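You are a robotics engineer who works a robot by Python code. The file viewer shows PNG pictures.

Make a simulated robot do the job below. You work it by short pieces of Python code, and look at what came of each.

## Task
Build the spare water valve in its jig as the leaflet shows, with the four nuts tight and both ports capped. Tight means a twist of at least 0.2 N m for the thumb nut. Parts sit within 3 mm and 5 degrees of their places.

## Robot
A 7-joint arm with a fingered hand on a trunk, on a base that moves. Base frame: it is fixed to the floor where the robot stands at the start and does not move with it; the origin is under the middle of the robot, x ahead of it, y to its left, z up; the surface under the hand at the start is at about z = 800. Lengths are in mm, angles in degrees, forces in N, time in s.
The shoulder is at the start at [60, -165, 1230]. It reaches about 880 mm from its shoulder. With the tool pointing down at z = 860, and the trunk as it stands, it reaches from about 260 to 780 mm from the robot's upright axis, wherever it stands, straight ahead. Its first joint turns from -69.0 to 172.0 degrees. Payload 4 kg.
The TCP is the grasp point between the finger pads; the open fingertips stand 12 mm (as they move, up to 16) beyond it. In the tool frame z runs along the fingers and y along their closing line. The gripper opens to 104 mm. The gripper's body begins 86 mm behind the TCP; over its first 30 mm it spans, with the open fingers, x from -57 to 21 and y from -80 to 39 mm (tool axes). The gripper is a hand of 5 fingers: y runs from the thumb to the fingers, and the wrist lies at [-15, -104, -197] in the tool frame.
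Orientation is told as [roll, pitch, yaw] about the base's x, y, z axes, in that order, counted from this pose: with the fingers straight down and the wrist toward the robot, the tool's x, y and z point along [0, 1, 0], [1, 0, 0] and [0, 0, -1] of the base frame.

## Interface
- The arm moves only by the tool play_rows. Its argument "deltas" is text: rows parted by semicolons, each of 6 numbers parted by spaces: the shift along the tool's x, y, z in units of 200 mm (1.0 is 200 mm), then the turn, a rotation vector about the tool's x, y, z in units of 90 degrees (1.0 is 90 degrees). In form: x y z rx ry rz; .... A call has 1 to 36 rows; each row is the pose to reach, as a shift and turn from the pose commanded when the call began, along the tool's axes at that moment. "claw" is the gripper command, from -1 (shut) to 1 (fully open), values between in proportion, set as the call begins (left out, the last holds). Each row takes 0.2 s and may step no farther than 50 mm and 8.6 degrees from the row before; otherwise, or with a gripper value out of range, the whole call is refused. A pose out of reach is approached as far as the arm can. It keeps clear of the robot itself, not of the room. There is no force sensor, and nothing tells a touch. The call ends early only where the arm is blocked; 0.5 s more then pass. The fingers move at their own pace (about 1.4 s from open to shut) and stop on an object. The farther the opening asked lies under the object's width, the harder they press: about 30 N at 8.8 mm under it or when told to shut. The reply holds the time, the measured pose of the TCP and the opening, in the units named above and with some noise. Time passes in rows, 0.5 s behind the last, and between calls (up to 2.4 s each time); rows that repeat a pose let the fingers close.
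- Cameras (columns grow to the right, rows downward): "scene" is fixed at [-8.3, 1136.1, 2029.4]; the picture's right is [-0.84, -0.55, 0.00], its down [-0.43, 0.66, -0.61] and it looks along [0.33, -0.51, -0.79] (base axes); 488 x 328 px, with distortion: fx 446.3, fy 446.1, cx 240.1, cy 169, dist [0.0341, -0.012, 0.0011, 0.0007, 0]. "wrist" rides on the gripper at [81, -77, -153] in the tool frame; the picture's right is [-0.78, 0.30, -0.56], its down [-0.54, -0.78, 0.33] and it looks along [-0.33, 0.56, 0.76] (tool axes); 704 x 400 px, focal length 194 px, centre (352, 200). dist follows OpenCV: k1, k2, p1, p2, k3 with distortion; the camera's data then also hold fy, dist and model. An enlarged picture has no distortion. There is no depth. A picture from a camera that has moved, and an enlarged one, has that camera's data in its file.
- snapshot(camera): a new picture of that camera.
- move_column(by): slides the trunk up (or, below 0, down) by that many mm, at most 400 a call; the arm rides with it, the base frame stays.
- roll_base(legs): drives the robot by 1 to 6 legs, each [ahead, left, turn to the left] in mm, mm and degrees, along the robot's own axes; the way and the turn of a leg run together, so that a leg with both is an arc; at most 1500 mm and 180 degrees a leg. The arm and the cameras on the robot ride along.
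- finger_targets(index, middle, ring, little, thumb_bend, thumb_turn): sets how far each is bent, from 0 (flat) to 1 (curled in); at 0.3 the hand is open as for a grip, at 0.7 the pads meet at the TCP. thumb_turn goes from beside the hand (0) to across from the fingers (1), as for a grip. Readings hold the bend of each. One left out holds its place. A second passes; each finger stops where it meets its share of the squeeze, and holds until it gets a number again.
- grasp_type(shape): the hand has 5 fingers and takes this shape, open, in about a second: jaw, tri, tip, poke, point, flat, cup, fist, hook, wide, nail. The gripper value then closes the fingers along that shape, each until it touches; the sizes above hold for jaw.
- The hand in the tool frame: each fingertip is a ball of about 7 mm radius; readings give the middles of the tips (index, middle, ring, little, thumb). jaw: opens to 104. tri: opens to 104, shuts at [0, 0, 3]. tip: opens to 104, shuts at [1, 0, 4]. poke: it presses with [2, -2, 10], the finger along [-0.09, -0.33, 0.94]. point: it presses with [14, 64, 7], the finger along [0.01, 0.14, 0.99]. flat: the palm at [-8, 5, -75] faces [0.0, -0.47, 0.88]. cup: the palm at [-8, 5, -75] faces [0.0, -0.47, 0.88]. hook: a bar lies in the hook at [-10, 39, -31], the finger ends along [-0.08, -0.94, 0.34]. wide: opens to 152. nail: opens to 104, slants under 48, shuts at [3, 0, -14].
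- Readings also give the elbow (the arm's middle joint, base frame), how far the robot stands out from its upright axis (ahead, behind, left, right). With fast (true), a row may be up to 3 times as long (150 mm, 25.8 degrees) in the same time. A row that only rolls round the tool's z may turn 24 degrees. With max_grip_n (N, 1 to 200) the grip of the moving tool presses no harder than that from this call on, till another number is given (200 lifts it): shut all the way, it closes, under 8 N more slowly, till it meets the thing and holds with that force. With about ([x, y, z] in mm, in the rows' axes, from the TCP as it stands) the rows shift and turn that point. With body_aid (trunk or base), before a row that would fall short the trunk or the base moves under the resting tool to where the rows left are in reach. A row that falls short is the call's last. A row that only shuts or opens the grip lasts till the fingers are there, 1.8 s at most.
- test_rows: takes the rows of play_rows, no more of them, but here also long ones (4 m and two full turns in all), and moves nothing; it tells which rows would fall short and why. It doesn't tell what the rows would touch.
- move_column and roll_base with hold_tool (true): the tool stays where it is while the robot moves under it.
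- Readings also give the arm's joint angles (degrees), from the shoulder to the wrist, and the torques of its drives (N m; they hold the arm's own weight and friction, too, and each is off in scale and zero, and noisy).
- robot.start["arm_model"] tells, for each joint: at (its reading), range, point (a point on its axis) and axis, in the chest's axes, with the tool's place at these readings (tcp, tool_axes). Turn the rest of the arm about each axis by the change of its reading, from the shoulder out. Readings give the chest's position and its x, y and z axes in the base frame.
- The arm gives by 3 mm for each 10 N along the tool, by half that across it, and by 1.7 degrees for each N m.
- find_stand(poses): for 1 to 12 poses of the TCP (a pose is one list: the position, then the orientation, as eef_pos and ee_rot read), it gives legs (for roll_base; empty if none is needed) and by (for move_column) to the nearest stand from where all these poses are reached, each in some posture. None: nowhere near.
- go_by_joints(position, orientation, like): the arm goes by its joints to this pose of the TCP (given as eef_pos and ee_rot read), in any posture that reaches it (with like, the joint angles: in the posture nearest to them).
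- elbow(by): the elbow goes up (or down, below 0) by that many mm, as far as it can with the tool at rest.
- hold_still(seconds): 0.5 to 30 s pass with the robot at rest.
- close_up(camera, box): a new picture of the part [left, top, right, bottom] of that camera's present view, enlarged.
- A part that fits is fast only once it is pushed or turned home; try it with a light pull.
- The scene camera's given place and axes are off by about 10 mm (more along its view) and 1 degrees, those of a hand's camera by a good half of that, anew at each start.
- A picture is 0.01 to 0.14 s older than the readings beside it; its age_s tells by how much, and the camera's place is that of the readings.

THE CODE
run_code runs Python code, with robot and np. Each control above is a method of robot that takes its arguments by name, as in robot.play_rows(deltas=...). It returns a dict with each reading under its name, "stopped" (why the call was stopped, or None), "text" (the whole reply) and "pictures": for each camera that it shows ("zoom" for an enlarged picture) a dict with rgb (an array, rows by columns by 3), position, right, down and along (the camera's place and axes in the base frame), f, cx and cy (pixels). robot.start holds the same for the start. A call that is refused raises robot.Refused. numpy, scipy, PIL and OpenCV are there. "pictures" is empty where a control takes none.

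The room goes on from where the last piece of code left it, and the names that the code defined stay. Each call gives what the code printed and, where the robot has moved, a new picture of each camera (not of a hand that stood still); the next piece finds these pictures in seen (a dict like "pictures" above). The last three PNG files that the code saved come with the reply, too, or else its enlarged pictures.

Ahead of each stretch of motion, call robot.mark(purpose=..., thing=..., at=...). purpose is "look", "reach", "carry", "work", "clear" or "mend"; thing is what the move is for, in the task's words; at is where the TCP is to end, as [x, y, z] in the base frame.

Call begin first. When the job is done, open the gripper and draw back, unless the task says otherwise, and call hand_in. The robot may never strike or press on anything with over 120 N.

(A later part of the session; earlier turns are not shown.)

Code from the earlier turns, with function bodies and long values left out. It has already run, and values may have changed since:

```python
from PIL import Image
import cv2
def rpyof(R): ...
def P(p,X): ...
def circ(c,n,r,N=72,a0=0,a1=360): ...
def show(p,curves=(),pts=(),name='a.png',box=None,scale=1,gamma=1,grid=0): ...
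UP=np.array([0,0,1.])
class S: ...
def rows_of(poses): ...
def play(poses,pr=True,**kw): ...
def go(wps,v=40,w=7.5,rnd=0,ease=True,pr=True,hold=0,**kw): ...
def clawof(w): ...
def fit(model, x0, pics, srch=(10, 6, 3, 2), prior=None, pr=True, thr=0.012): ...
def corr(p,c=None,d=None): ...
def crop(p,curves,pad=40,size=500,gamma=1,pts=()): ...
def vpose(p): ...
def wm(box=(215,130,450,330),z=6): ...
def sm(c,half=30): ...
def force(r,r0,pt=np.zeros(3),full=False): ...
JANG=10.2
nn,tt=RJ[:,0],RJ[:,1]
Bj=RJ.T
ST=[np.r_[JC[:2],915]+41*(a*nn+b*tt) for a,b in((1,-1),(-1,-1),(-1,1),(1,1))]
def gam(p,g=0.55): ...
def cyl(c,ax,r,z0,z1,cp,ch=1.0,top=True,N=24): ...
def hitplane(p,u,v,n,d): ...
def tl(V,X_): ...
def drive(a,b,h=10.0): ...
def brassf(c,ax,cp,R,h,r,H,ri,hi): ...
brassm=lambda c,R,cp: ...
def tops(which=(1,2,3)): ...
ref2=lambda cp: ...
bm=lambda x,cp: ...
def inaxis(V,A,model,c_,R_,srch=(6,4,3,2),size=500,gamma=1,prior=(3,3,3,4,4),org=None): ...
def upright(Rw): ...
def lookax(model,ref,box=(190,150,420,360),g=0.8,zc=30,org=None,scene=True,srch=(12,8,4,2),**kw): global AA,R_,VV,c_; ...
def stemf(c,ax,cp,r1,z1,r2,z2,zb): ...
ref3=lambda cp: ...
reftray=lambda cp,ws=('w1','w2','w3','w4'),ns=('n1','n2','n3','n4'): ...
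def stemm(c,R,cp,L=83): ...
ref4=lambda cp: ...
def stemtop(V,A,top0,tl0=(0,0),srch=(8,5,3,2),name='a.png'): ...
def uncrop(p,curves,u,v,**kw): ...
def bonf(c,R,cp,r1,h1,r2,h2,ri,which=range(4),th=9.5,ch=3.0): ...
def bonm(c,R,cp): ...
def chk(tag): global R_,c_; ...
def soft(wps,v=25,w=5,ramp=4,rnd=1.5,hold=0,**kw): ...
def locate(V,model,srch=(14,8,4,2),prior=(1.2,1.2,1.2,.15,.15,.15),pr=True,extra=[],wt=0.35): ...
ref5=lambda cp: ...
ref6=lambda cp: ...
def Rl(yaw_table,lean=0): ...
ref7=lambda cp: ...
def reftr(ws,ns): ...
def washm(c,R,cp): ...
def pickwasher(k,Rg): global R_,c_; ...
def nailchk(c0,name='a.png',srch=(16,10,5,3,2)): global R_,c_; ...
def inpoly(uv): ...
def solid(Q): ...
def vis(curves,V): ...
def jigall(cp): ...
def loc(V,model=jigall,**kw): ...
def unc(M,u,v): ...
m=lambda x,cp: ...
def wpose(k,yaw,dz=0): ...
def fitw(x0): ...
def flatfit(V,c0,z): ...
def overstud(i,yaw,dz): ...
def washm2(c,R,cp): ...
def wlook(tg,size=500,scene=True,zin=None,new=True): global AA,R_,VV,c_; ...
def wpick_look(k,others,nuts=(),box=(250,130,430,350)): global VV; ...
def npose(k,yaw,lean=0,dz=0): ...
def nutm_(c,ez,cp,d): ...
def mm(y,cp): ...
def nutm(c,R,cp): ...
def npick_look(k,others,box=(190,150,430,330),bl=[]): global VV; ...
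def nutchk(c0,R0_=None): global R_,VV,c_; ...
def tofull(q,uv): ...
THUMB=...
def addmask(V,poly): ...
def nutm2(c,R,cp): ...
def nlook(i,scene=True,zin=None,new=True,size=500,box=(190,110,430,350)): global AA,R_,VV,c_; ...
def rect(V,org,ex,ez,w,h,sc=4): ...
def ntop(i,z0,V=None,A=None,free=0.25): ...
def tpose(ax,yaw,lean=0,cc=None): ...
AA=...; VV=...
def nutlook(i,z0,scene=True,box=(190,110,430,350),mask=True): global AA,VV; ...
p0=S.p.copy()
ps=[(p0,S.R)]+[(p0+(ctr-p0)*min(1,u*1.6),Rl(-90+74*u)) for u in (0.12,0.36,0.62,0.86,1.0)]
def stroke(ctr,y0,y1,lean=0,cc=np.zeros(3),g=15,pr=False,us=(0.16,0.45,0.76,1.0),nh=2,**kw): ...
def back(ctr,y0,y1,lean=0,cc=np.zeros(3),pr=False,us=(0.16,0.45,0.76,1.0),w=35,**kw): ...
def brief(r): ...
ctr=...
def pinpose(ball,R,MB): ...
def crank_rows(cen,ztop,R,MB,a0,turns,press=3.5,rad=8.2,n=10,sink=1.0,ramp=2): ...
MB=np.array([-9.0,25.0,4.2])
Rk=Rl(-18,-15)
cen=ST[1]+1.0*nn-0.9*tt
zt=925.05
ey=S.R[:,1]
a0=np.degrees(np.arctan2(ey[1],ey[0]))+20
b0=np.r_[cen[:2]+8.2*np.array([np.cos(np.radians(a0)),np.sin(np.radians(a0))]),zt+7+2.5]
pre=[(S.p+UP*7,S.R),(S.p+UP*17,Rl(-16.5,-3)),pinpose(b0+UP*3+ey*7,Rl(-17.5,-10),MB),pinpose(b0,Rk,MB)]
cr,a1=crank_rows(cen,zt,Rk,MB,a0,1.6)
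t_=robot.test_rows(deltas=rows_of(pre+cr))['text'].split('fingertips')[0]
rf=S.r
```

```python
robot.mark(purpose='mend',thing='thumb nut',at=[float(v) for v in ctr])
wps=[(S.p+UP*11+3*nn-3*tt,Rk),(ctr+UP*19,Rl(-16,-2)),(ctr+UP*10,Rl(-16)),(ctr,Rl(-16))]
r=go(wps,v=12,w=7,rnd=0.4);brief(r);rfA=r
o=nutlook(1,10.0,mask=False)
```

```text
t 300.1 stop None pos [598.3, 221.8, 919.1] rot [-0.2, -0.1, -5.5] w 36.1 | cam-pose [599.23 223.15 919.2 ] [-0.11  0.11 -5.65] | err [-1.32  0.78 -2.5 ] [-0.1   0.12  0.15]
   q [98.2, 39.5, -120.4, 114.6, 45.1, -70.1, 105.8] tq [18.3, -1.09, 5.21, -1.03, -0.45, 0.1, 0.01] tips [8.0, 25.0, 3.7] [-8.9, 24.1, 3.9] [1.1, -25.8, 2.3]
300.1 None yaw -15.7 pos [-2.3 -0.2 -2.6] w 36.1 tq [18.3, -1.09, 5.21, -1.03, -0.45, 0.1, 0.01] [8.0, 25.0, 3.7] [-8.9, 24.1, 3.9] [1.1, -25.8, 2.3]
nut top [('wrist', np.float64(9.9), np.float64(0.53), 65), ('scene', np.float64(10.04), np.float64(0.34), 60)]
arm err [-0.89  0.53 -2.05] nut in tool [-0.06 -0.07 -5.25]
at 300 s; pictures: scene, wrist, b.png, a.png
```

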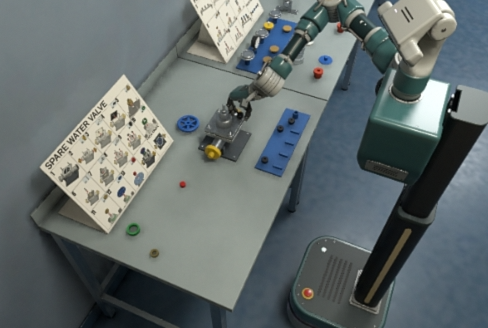

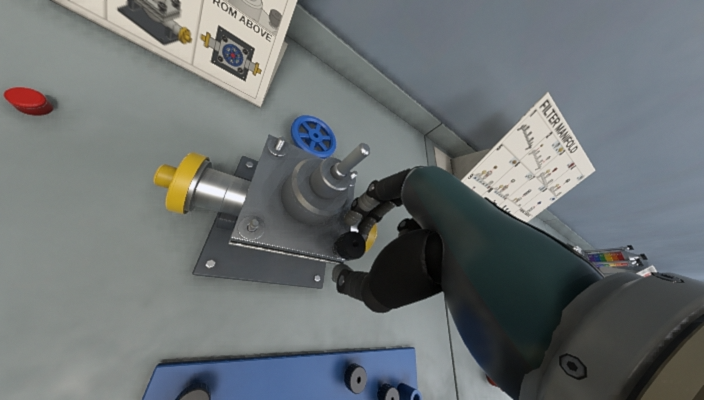

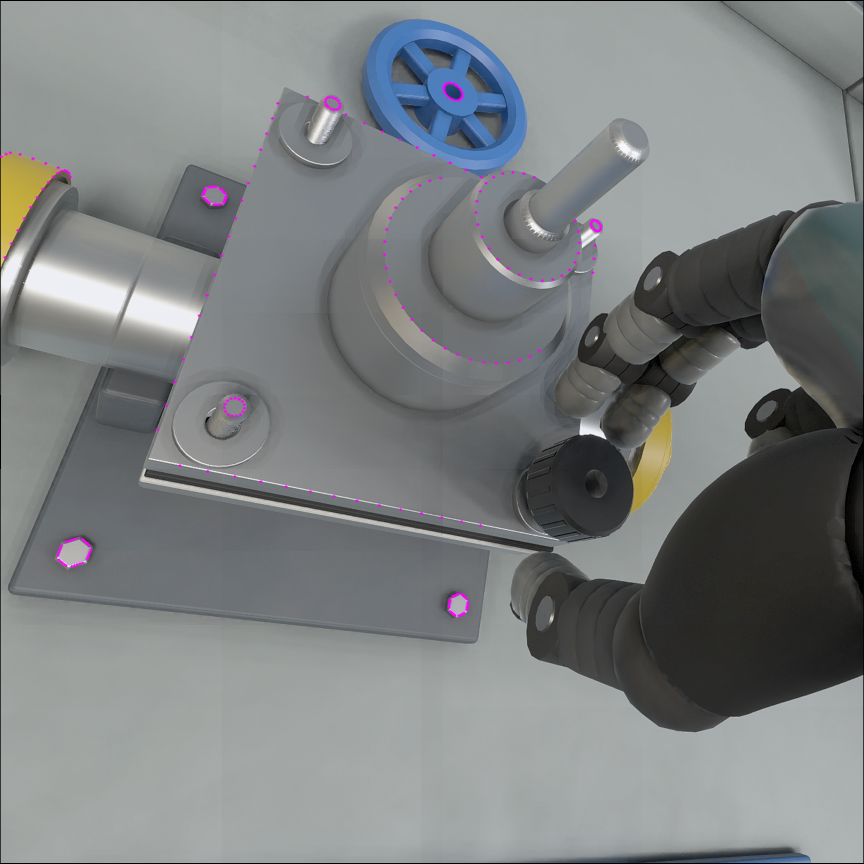

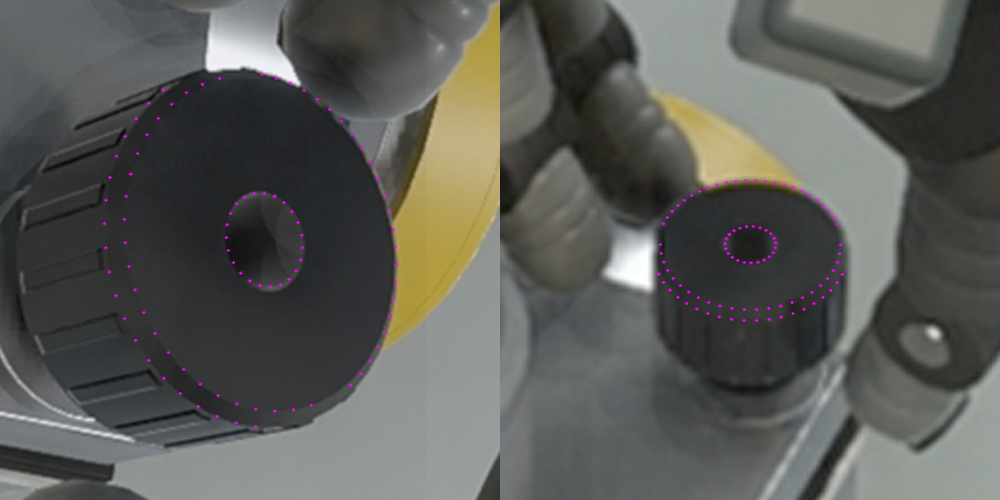

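```python
def strip(i,z,new=True):
    V=gam(wm((300,195,420,300)),0.55) if new else VV
    ph,Rh=vpose(V);cp=corr(V)['position'];c0=ST[i]+UP*z
    m=lambda y,cp:nutm2(np.r_[y[:2],c0[2]],np.eye(3),cp)[:4]
    y=fit(m,c0[:2],[V],srch=(16,10,5,3,2),pr=False,thr=0.008);c0=np.r_[y,c0[2]]
    a=np.degrees(np.arctan2(*(cp-c0)[1::-1]));th=np.arange(np.floor(a/20)*20-40,np.floor(a/20)*20+60,0.125)
    zz=np.arange(0,14,0.2);Q=c0+12.7*np.stack([np.cos(np.radians(th)),np.sin(np.radians(th)),0*th],1)[None]-zz[:,None,None]*UP
    uv=P(V,Q.reshape(-1,3)).reshape(len(zz),len(th),2).astype(np.float32);im=cv2.remap(V['rgb'],uv[...,0],uv[...,1],cv2.INTER_CUBIC)
    g=im.astype(float).mean(2);pr_=g[15:55].mean(0);e=np.abs(np.gradient(cv2.GaussianBlur(pr_[None],(0,0),2)[0]));w=np.abs(th-a+0)<30
    im=np.clip((im.astype(float)-np.percentile(g[10:60,200:600],1))*4+30,0,255).astype(np.uint8)
    for t in range(0,800,160): im[:8,t:t+2]=(255,0,0)
    e=np.minimum(e,np.percentile(e[w],92));ph_=np.degrees(np.angle((e[w]*np.exp(1j*np.radians(th[w]*18))).sum()))/18%20
    yaw=rpyof(Rh)[2];print('rib phase',round(ph_,1),'hand yaw',round(yaw-JANG,1),'phase in hand',round((ph_-yaw)%20,1),'nut in tool',Rh.T@(c0-ph))
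    strip.all.append(im);Image.fromarray(np.vstack([np.vstack([s,np.full((6,800,3),255,np.uint8)]) for s in strip.all[-8:]])).save('c.png');return ph_
strip.all=[]
robot.mark(purpose='work',thing='thumb nut',at=[float(v) for v in ctr])
strip(1,10)
ctr=ctr+UP*1.0
r=play([(ctr,Rl(-16))]*2,claw=-1,max_grip_n=15,pr=False);brief(r);r0=r;strip(1,10)
r=play([(ctr,Rl(-16-30*u)) for u in(0.3,0.7,1.0)],pr=False);brief(r);strip(1,10)
```

```text
rib phase 16.1 hand yaw -15.8 phase in hand 1.7 nut in tool [-0.08 -0.1  -5.35]
301.0 None yaw -15.7 pos [-0.5  0.9 -1.2] w 18.7 tq [17.59, -0.8, 4.93, -0.13, -0.36, 0.04, -0.03] [9.0, 15.4, 4.3] [-8.8, 16.0, 5.1] [1.1, -19.7, 2.8]
rib phase 16.1 hand yaw -15.9 phase in hand 1.8 nut in tool [-1.22 -0.35 -2.69]
302.1 None yaw -45.8 pos [-1.9  0.8 -2.5] w 15.7 tq [17.8, -1.62, 4.98, -0.15, -0.17, -0.13, -0.03] [9.3, 13.8, 3.6] [-9.9, 13.3, 4.2] [0.4, -17.0, 2.6]
rib phase 8.9 hand yaw -45.8 phase in hand 4.5 nut in tool [-0.11 -0.24 -5.01]
at 302 s; pictures: scene, wrist, c.png
```

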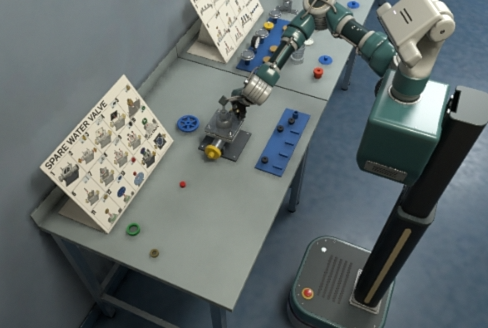

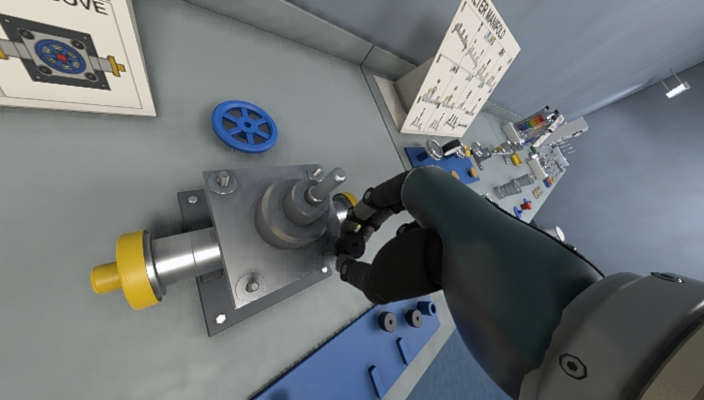

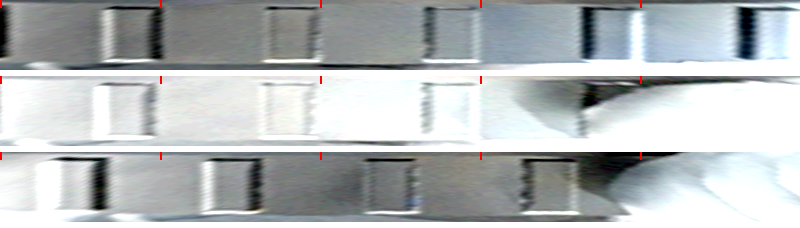

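```python
r=play([(ctr,Rl(-46-44*u)) for u in(0.3,0.72,1.0)],pr=False);brief(r);ph1=strip(1,10)
def cycle(i,y0,y1,z,g=15,look=True,**kw):
    global ctr
    r=back(ctr,y0,y1,**kw)
    if r['stopped']: brief(r);return None
    a=strip(i,z);o=nutlook(i,z,mask=False) if look else None
    r=stroke(ctr,y0,y1,g=g,nh=1,**kw);brief(r)
    b=strip(i,z);print('   lag',round((b-a+(y0-y1)+5)%20-5,1));return r
for k in range(2):
    r=cycle(1,-16,-90,9.8-0.2*k)
    if r is None or r['stopped']: break
```

```text
303.1 None yaw -89.7 pos [-1.9  0.4 -2.5] w 15.5 tq [20.26, -2.23, 5.85, -0.61, 0.01, -0.15, 0.05] [9.9, 13.3, 4.1] [-9.0, 13.9, 4.9] [0.4, -17.0, 2.6]
rib phase 5.4 hand yaw -89.9 phase in hand 5.1 nut in tool [-0.12 -0.2  -4.48]
rib phase 6.2 hand yaw -15.7 phase in hand 11.7 nut in tool [-1.2   0.17 -3.52]
nut top [('wrist', np.float64(9.74), np.float64(0.22), 63), ('scene', np.float64(9.85), np.float64(0.28), 62)]
arm err [-0.86  1.74 -1.34] nut in tool [-1.24  0.24 -3.37]
307.8 None yaw -89.7 pos [-1.8  0.4 -1. ] w 17.4 tq [19.53, -1.64, 4.82, -0.32, 0.29, -0.46, -0.07] [9.4, 14.1, 4.4] [-9.6, 15.1, 4.1] [-0.6, -17.1, 3.4]
rib phase 3.5 hand yaw -89.8 phase in hand 3.1 nut in tool [-0.32 -0.06 -3.5 ]
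   lag 11.3
rib phase 19.4 hand yaw -15.6 phase in hand 4.8 nut in tool [-0.59  0.8  -2.4 ]
nut top [('wrist', np.float64(9.55), np.float64(0.32), 62), ('scene', np.float64(9.68), np.float64(0.23), 62)]
arm err [-1.57  1.23 -0.55] nut in tool [-0.57  0.79 -2.39]
312.7 None yaw -90.0 pos [-1.3  1.4 -2. ] w 14.8 tq [18.85, -1.58, 4.96, 0.45, 0.79, -1.26, -0.14] [9.8, 12.7, 4.9] [-8.6, 16.1, 3.8] [1.2, -17.1, 3.7]
rib phase 6.1 hand yaw -90.1 phase in hand 6.0 nut in tool [-0.6   0.09 -4.12]
   lag 0.6
at 313 s; pictures: scene, wrist, b.png, a.png, c.png
```

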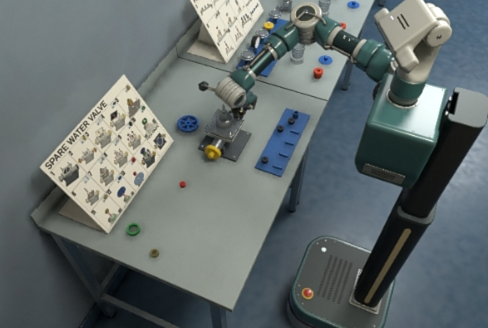

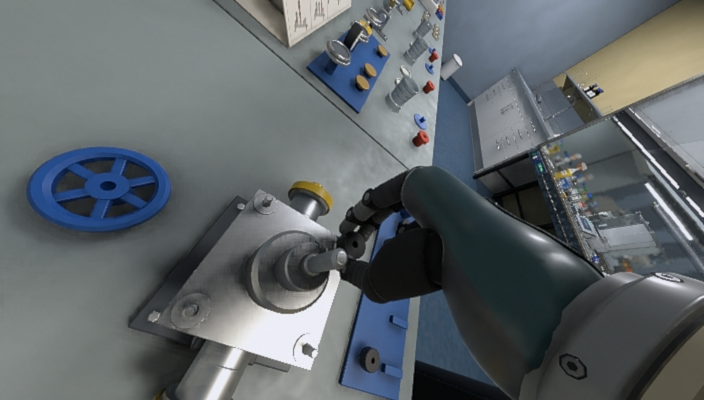

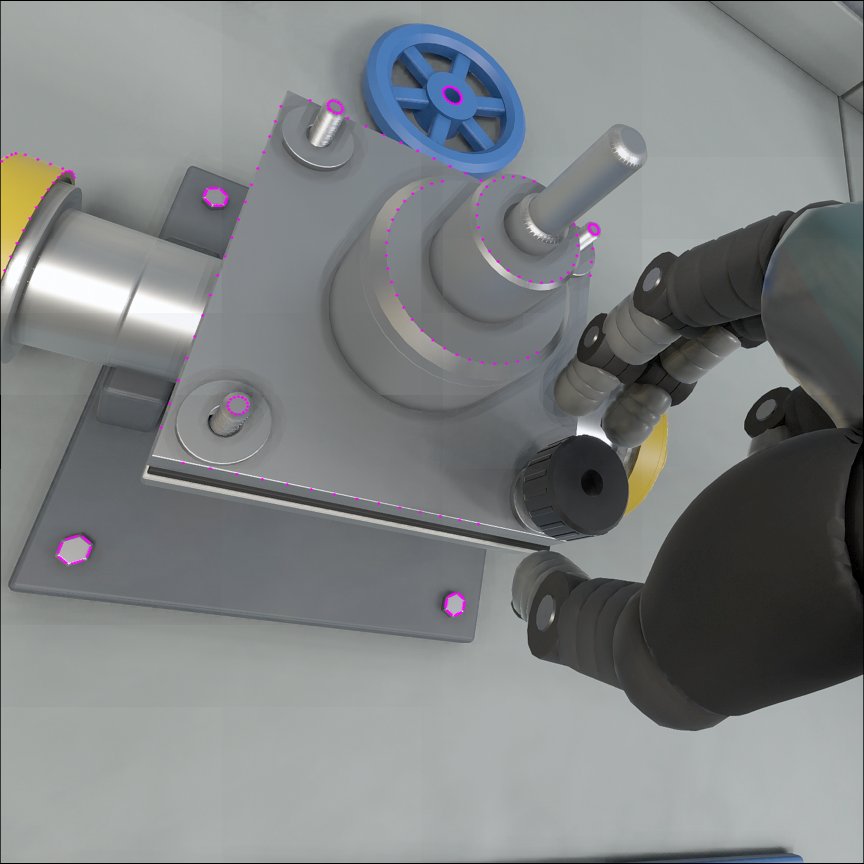

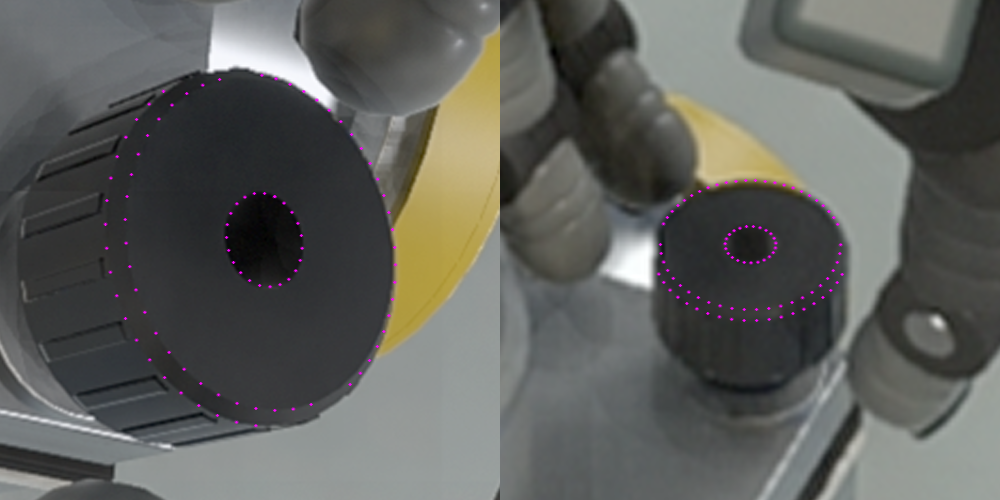

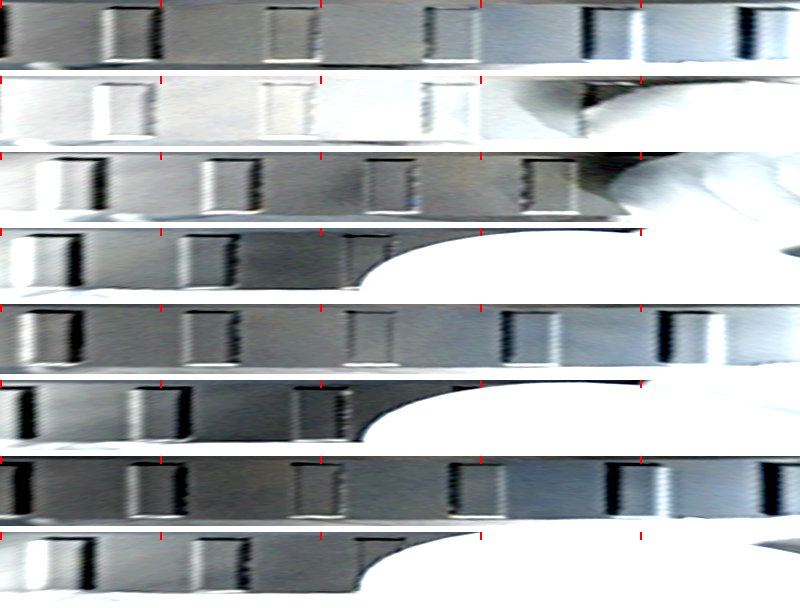

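```python
def strip(i,z,new=True,win=(-30,30),pr=True):
    V=gam(wm((300,195,420,300)),0.55) if new else VV
    ph,Rh=vpose(V);cp=corr(V)['position'];c0=ST[i]+UP*z
    m=lambda y,cp:nutm2(np.r_[y[:2],c0[2]],np.eye(3),cp)[:4]
    y=fit(m,c0[:2],[V],srch=(16,10,5,3,2),pr=False,thr=0.008);c0=np.r_[y,c0[2]]
    a=np.degrees(np.arctan2(*(cp-c0)[1::-1]));t0=np.round(a/20)*20-60;th=np.arange(t0,t0+120,0.125)
    zz=np.arange(0,14,0.2);Q=c0+12.7*np.stack([np.cos(np.radians(th)),np.sin(np.radians(th)),0*th],1)[None]-zz[:,None,None]*UP
    uv=P(V,Q.reshape(-1,3)).reshape(len(zz),len(th),2).astype(np.float32);im=cv2.remap(V['rgb'],uv[...,0],uv[...,1],cv2.INTER_CUBIC)
    g=np.log(im.astype(float).mean(2)+8);pr_=np.median(g[14:50],0);e=np.abs(np.gradient(cv2.GaussianBlur(pr_[None],(0,0),2)[0]));w=(th-a>win[0])&(th-a<win[1])
    e=np.minimum(e,np.percentile(e[w],88));e=e-e[w].mean();cand=np.arange(0,20,0.1)
    def tem(c): d=(th[w]-c+10)%20-10;return np.exp(-0.5*((np.abs(d)-3.1)/0.8)**2)
    scs=np.array([np.corrcoef(e[w],tem(c))[0,1] for c in cand]);ph_=cand[scs.argmax()]
    lo,hi=np.percentile(im[14:50][:,w],[1,99]);im=np.clip((im.astype(float)-lo)/(hi-lo+1)*200+25,0,255).astype(np.uint8)
    for t in range(0,960,160): im[:8,t:t+2]=(255,0,0);u=int(t+ph_*8);im[-8:,u:u+2]=(0,255,0)
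    yaw=rpyof(Rh)[2]
    if pr: print('  rib',round(ph_,1),'q',round(scs.max(),2),'yaw',round(yaw-JANG,1),'nut in tool',(Rh.T@(c0-ph)).round(1))
    strip.all.append(im);Image.fromarray(np.vstack([np.vstack([s,np.full((6,960,3),255,np.uint8)]) for s in strip.all[-8:]])).save('c.png');return ph_
strip.all=[]
def cycle(i,y0,y1,z,g=15,look=True,wend=(-42,-1),lean=0,**kw):
    global ctr,LAG,ZZ
    r=back(ctr,y0,y1,lean,**kw)
    if r['stopped']: brief(r);return None
    a=strip(i,z)
    if look: o=nutlook(i,z,mask=False);ZZ=o[0][1]
    r=stroke(ctr,y0,y1,lean,g=g,nh=1,**kw);brief(r)
    b=strip(i,z,win=wend);LAG=(b-a+(y0-y1)+3)%20-3;print('   lag',round(LAG,1));return r
strip(1,9.5,win=(-42,-1));ZZ=9.5
for k in range(3):
    ctr=ctr-UP*0.15
    r=cycle(1,-16,-90,ZZ-0.15)
    if r is None or r['stopped'] or LAG>9: break
```

```text
rib 7.8 q 0.53 yaw -90.1 nut in tool [-0.7  0.1 -4. ]
  rib 5.4 q 0.74 yaw -15.7 nut in tool [-2.1  0.4 -1.4]
nut top [('wrist', np.float64(9.61), np.float64(0.29), 67), ('scene', np.float64(9.4), np.float64(0.25), 63)]
arm err [-0.53  1.63 -0.99] nut in tool [-1.22 -0.11 -3.05]
317.3 None yaw -89.8 pos [-1.2  0.9 -2.8] w 15.1 tq [19.63, -1.15, 4.92, -0.83, 0.08, 0.02, -0.03] [9.4, 14.2, 4.3] [-9.6, 15.2, 3.8] [0.1, -16.0, 2.4]
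  rib 14.4 q 0.59 yaw -89.9 nut in tool [-0.2  1.  -3.4]
   lag 3.0
  rib 14.4 q 0.74 yaw -15.7 nut in tool [-1.1 -0.5 -2.9]
nut top [('wrist', np.float64(9.3), np.float64(0.42), 68), ('scene', np.float64(9.26), np.float64(0.33), 63)]
arm err [-0.19  1.25 -1.27] nut in tool [-0.94 -0.54 -3.17]
322.8 None yaw -90.1 pos [-1.5  0.9 -1.1] w 17.3 tq [18.12, -0.78, 4.4, -0.31, 0.36, -0.76, -0.03] [8.7, 14.7, 3.6] [-8.9, 14.8, 4.0] [0.2, -16.9, 2.1]
  rib 7.2 q 0.66 yaw -90.1 nut in tool [ 0.2 -0.1 -3.9]
   lag 6.8
  rib 7.5 q 0.76 yaw -15.7 nut in tool [-0.9  1.3 -3.3]
nut top [('wrist', np.float64(9.0), np.float64(0.32), 65), ('scene', np.float64(9.06), np.float64(0.25), 71)]
arm err [-2.05  1.85 -1.28] nut in tool [-1.02  1.41 -3.02]
327.5 None yaw -89.7 pos [-2.3  0.  -0.4] w 15.9 tq [20.56, -0.44, 5.07, -1.34, -0.19, -0.77, 0.07] [9.8, 15.2, 4.1] [-8.8, 14.0, 4.5] [-0.7, -16.7, 2.3]
  rib 10.5 q 0.67 yaw -89.8 nut in tool [ 0.2  0.1 -3.1]
   lag -3.0
at 327 s; pictures: scene, wrist, b.png, a.png, c.png
```

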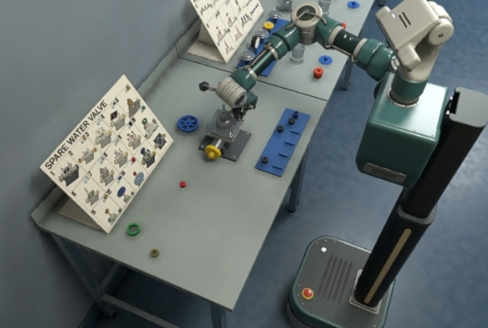

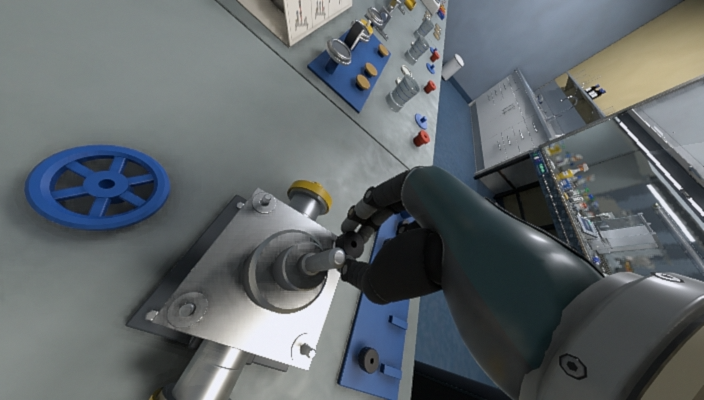

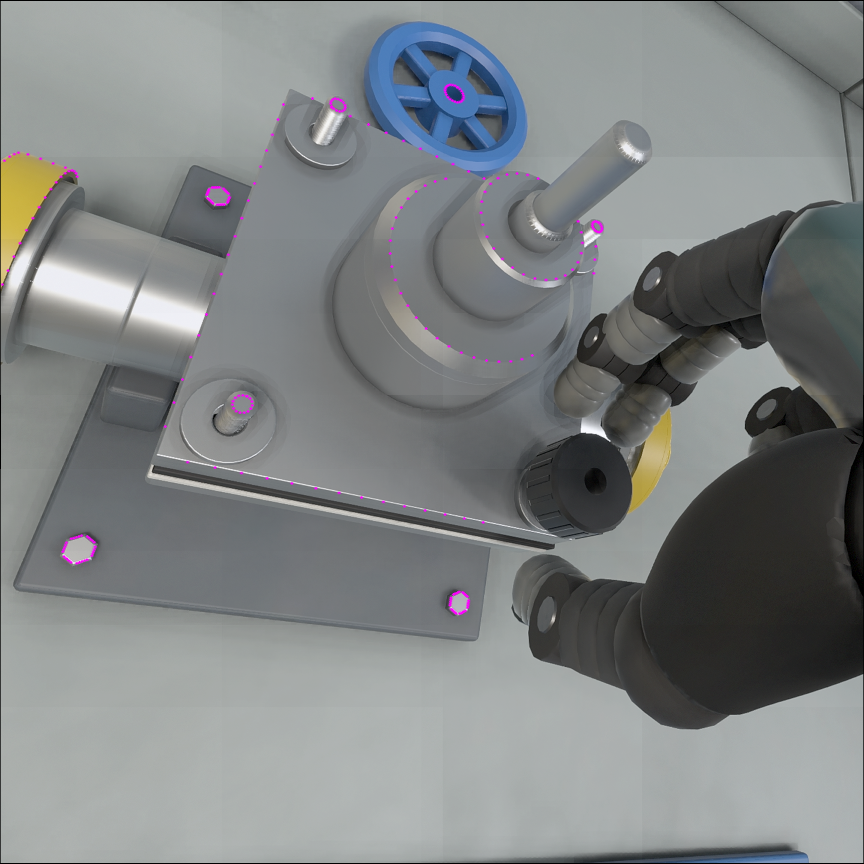

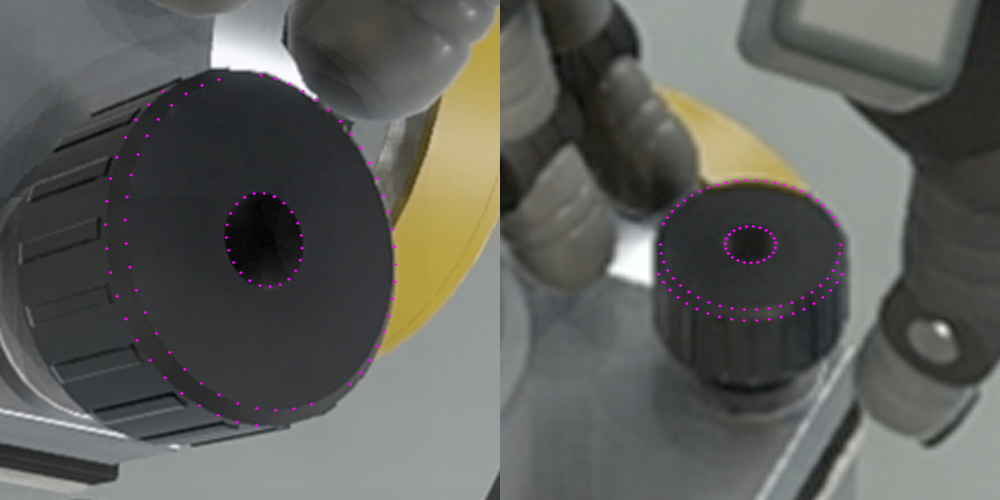

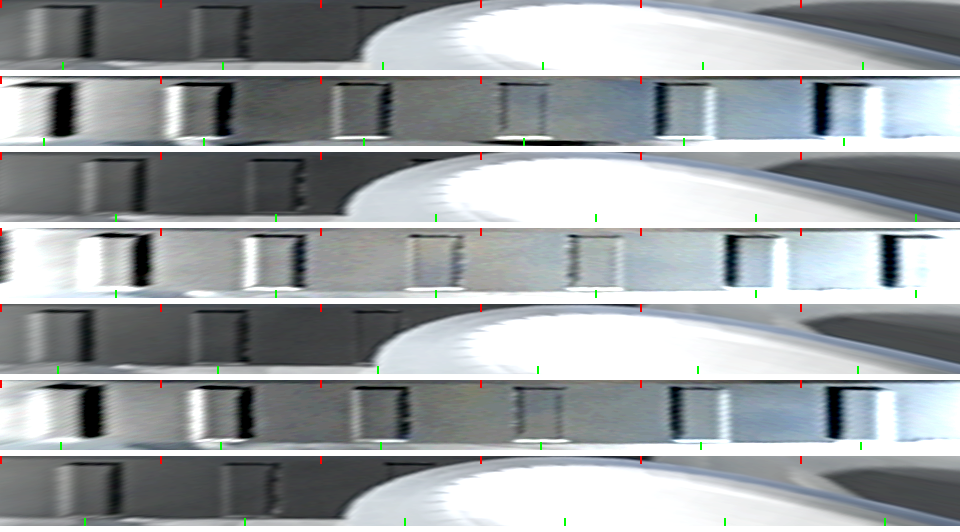

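```python
ctr=ctr-UP*0.15
r=cycle(1,-16,-90,8.85)
A3=gam(sm(ST[1]+UP*0),0.5);Image.fromarray(crop(AA,[circ(ST[1]-UP*5,UP,14,8)],size=800,pad=20)).save('b.png')
```

```text
rib 11.6 q 0.76 yaw -15.8 nut in tool [-0.3  0.8 -3.4]
nut top [('wrist', np.float64(8.72), np.float64(0.41), 62), ('scene', np.float64(8.85), np.float64(0.29), 67)]
arm err [-1.66  0.98 -1.68] nut in tool [-0.29  0.81 -3.3 ]
332.4 None yaw -90.1 pos [-2.2  0.3 -0.6] w 15.1 tq [19.45, 0.45, 4.36, -1.09, -0.1, -0.77, -0.02] [9.8, 13.7, 4.8] [-9.5, 14.7, 3.0] [-1.0, -16.8, 3.5]
  rib 5.8 q 0.71 yaw -90.2 nut in tool [ 0.5  0.2 -3.8]
   lag 8.2
at 332 s; pictures: scene, wrist, a.png, c.png, b.png
```

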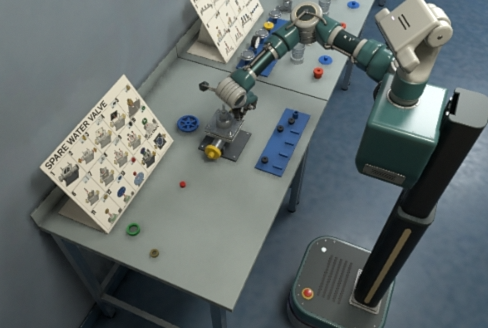

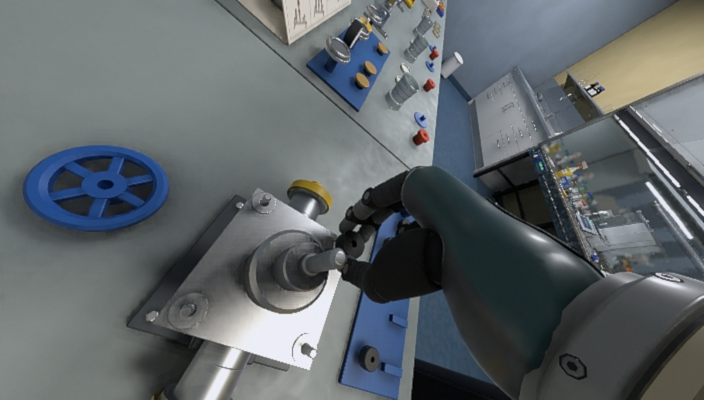

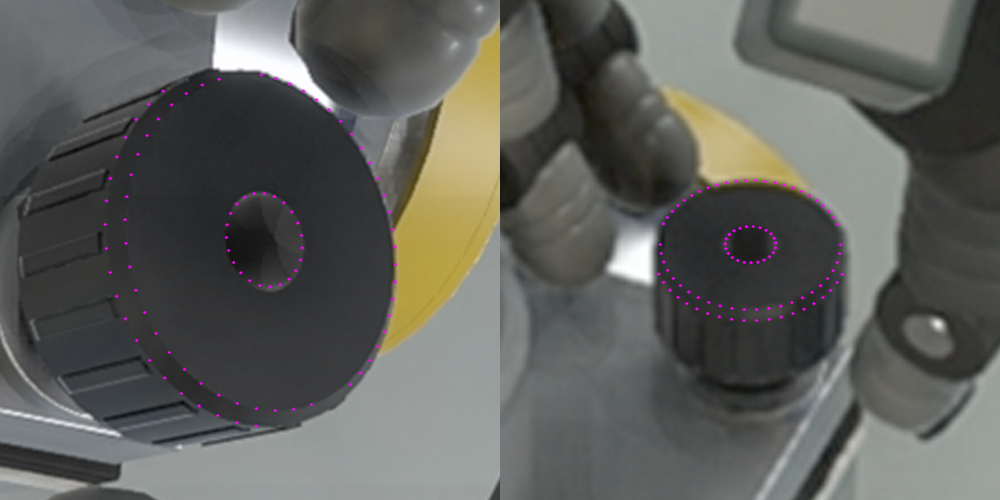

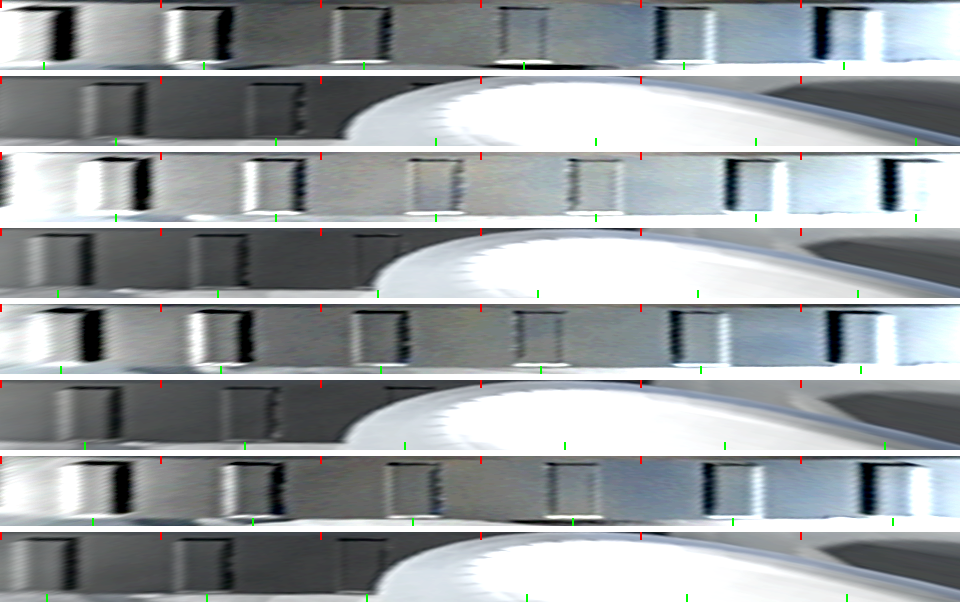

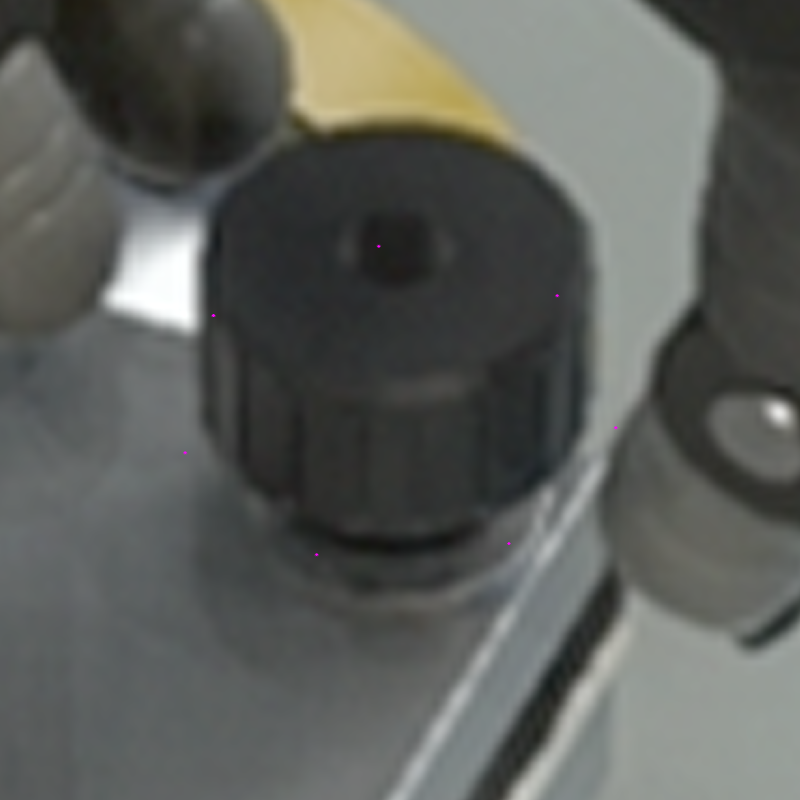

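```python
LOOP=np.array([(11,-10.5),(3,-11.6),(-5,-11.4),(-13,-11.2),(-19.5,-15),(-23,-6),(-18,8),(-11,15.8),(-4,11.8),(3.5,12),(10,16),(15,9),(14,-3)],float)
def loops(ctr,yaw,n,lean=0,sink=0.75,L=None):
    L=LOOP if L is None else L;R=Rl(yaw,lean);Rf_=Rl(yaw);ps=[]
    for k in range(n*len(L)):
        h=L[k%len(L)];ps.append((ctr+Rf_[:,0]*h[0]+Rf_[:,1]*h[1]-UP*sink*k/len(L),R))
    return ps
r=back(ctr,-45,-90,us=(0.25,0.72,1.0));brief(r)
a=strip(1,8.6);o=nutlook(1,8.6,mask=False)
ph,Rh=vpose(VV);ctr=ctr+0.7*np.r_[(ST[1]-ph)[:2],0];print(Bj@(ctr-ST[1]))
Rk=Rl(-45)
ps=[(ctr+Rk[:,0]*9-Rk[:,1]*2,Rk)]+loops(ctr,-45,1)[:-1]+[(ctr+Rk[:,0]*6+Rk[:,1]*1-UP*0.7,Rk)]
r=play(ps,pr=False);brief(r)
b=strip(1,8.0);o=nutlook(1,8.0,mask=False)
```

```text
334.5 None yaw -44.6 pos [-1.9 -0.  -0. ] w 36.0 tq [18.2, -1.15, 5.05, -0.62, -0.42, -0.32, 0.06] [9.1, 25.4, 5.1] [-8.4, 25.2, 2.4] [0.2, -26.1, 2.7]
  rib 4.7 q 0.7 yaw -44.8 nut in tool [-1.   0.6 -1. ]
nut top [('wrist', np.float64(8.59), np.float64(0.5), 72), ('scene', np.float64(8.74), np.float64(0.42), 55)]
arm err [-0.78  0.46 -1.2 ] nut in tool [-0.11 -0.15 -2.69]
[ 0.84 -0.47  7.1 ]
337.7 None yaw -44.9 pos [-2.   1.  -0.2] w 34.5 tq [18.34, -0.27, 4.73, -0.76, -0.46, -0.25, 0.04] [7.7, 24.3, 4.0] [-8.2, 24.4, 4.1] [0.9, -24.5, 3.3]
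  rib 19.8 q 0.72 yaw -45.0 nut in tool [-6.3  0.1 -2.7]
nut top [('wrist', np.float64(7.83), np.float64(0.32), 72), ('scene', np.float64(8.36), np.float64(0.49), 38)]
arm err [-1.32  1.88 -0.75] nut in tool [-6.66  0.35 -2.17]
at 338 s; pictures: scene, wrist, c.png, b.png, a.png
```

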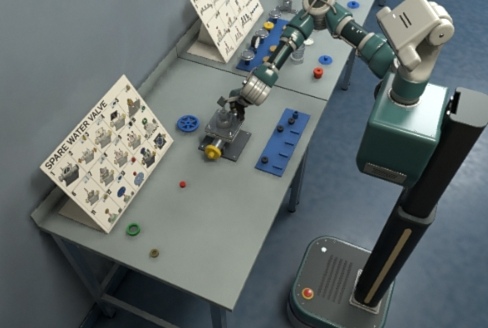

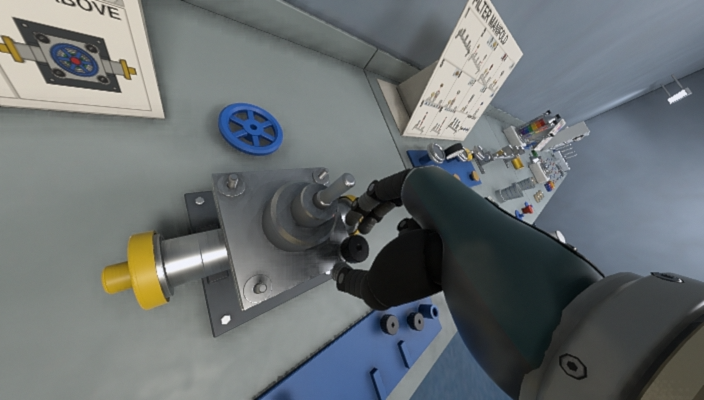

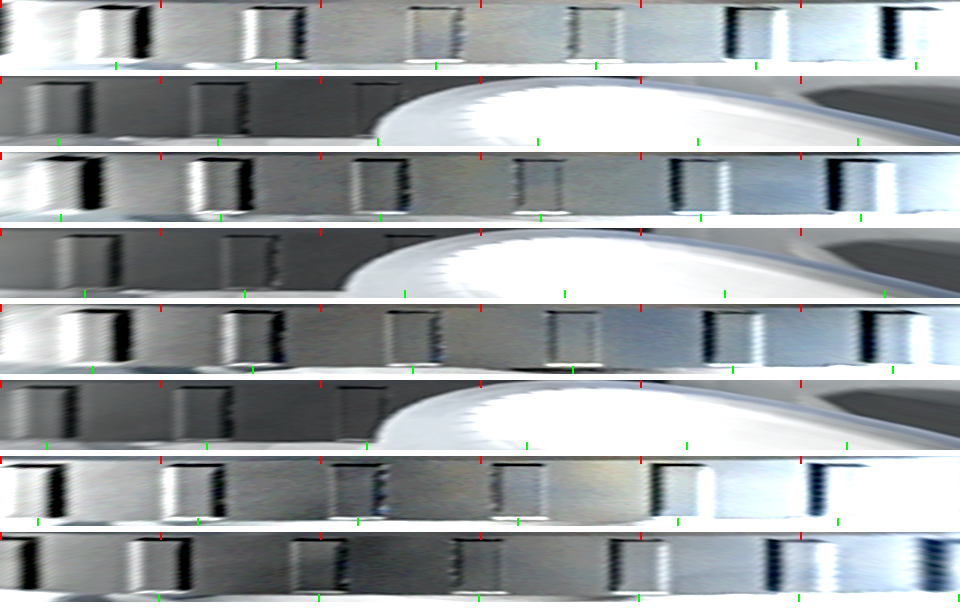

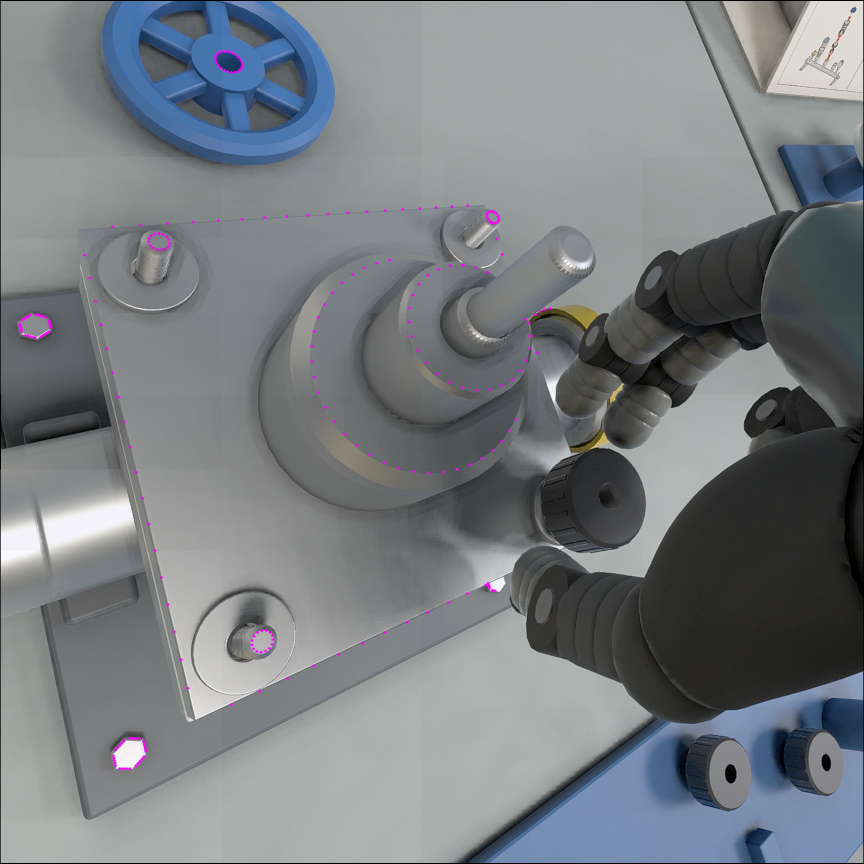

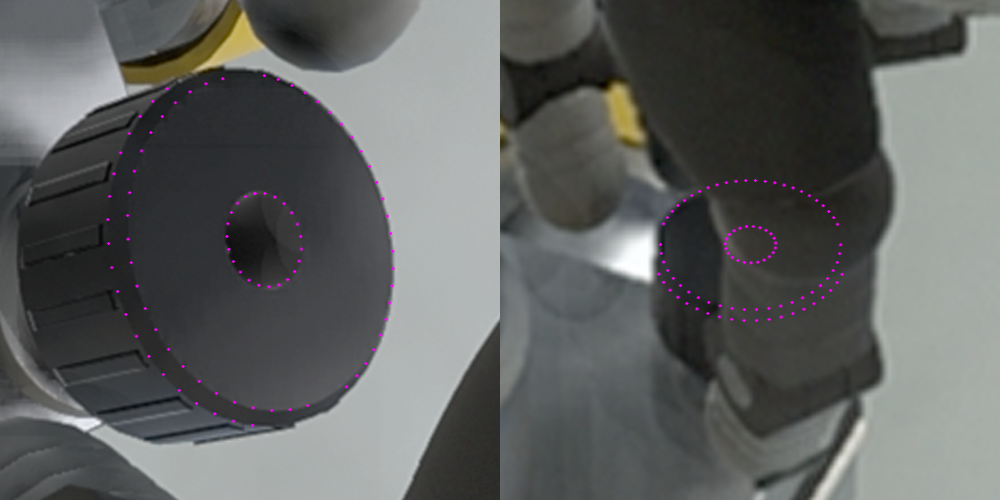

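```python
def rolln(i,yaw,n,lean=0,first=True,sink=0.75):
    global ctr
    Rf_=Rl(yaw);R=Rl(yaw,lean)
    ps=([(ctr+Rf_[:,0]*10-Rf_[:,1]*2.5,R)] if first else [])+loops(ctr,yaw,n,lean,sink)[:-1]
    ctr=ctr-UP*sink*n;ps+=[(ctr+Rf_[:,0]*5+Rf_[:,1]*2,R),(ctr,R)]
    r=play(ps,pr=False);brief(r);return r
ctr=ctr-UP*0.9
r=rolln(1,-45,2,sink=0.55)
b=strip(1,6.8);o=nutlook(1,6.8,mask=False)
```

```text
343.8 None yaw -44.9 pos [-4.3  0.7 -1.1] w 33.5 tq [18.43, -0.63, 5.0, -0.97, -0.37, -0.26, 0.0] [7.9, 24.6, 4.1] [-8.4, 24.4, 4.5] [0.4, -24.9, 2.5]
  rib 3.0 q 0.74 yaw -45.1 nut in tool [-1.   2.  -3.1]
nut top [('wrist', np.float64(7.36), np.float64(0.31), 59), ('scene', np.float64(7.91), np.float64(0.4), 56)]
arm err [-1.58  2.05 -1.53] nut in tool [-0.6   1.66 -3.78]
at 344 s; pictures: scene, wrist, c.png, b.png, a.png
```

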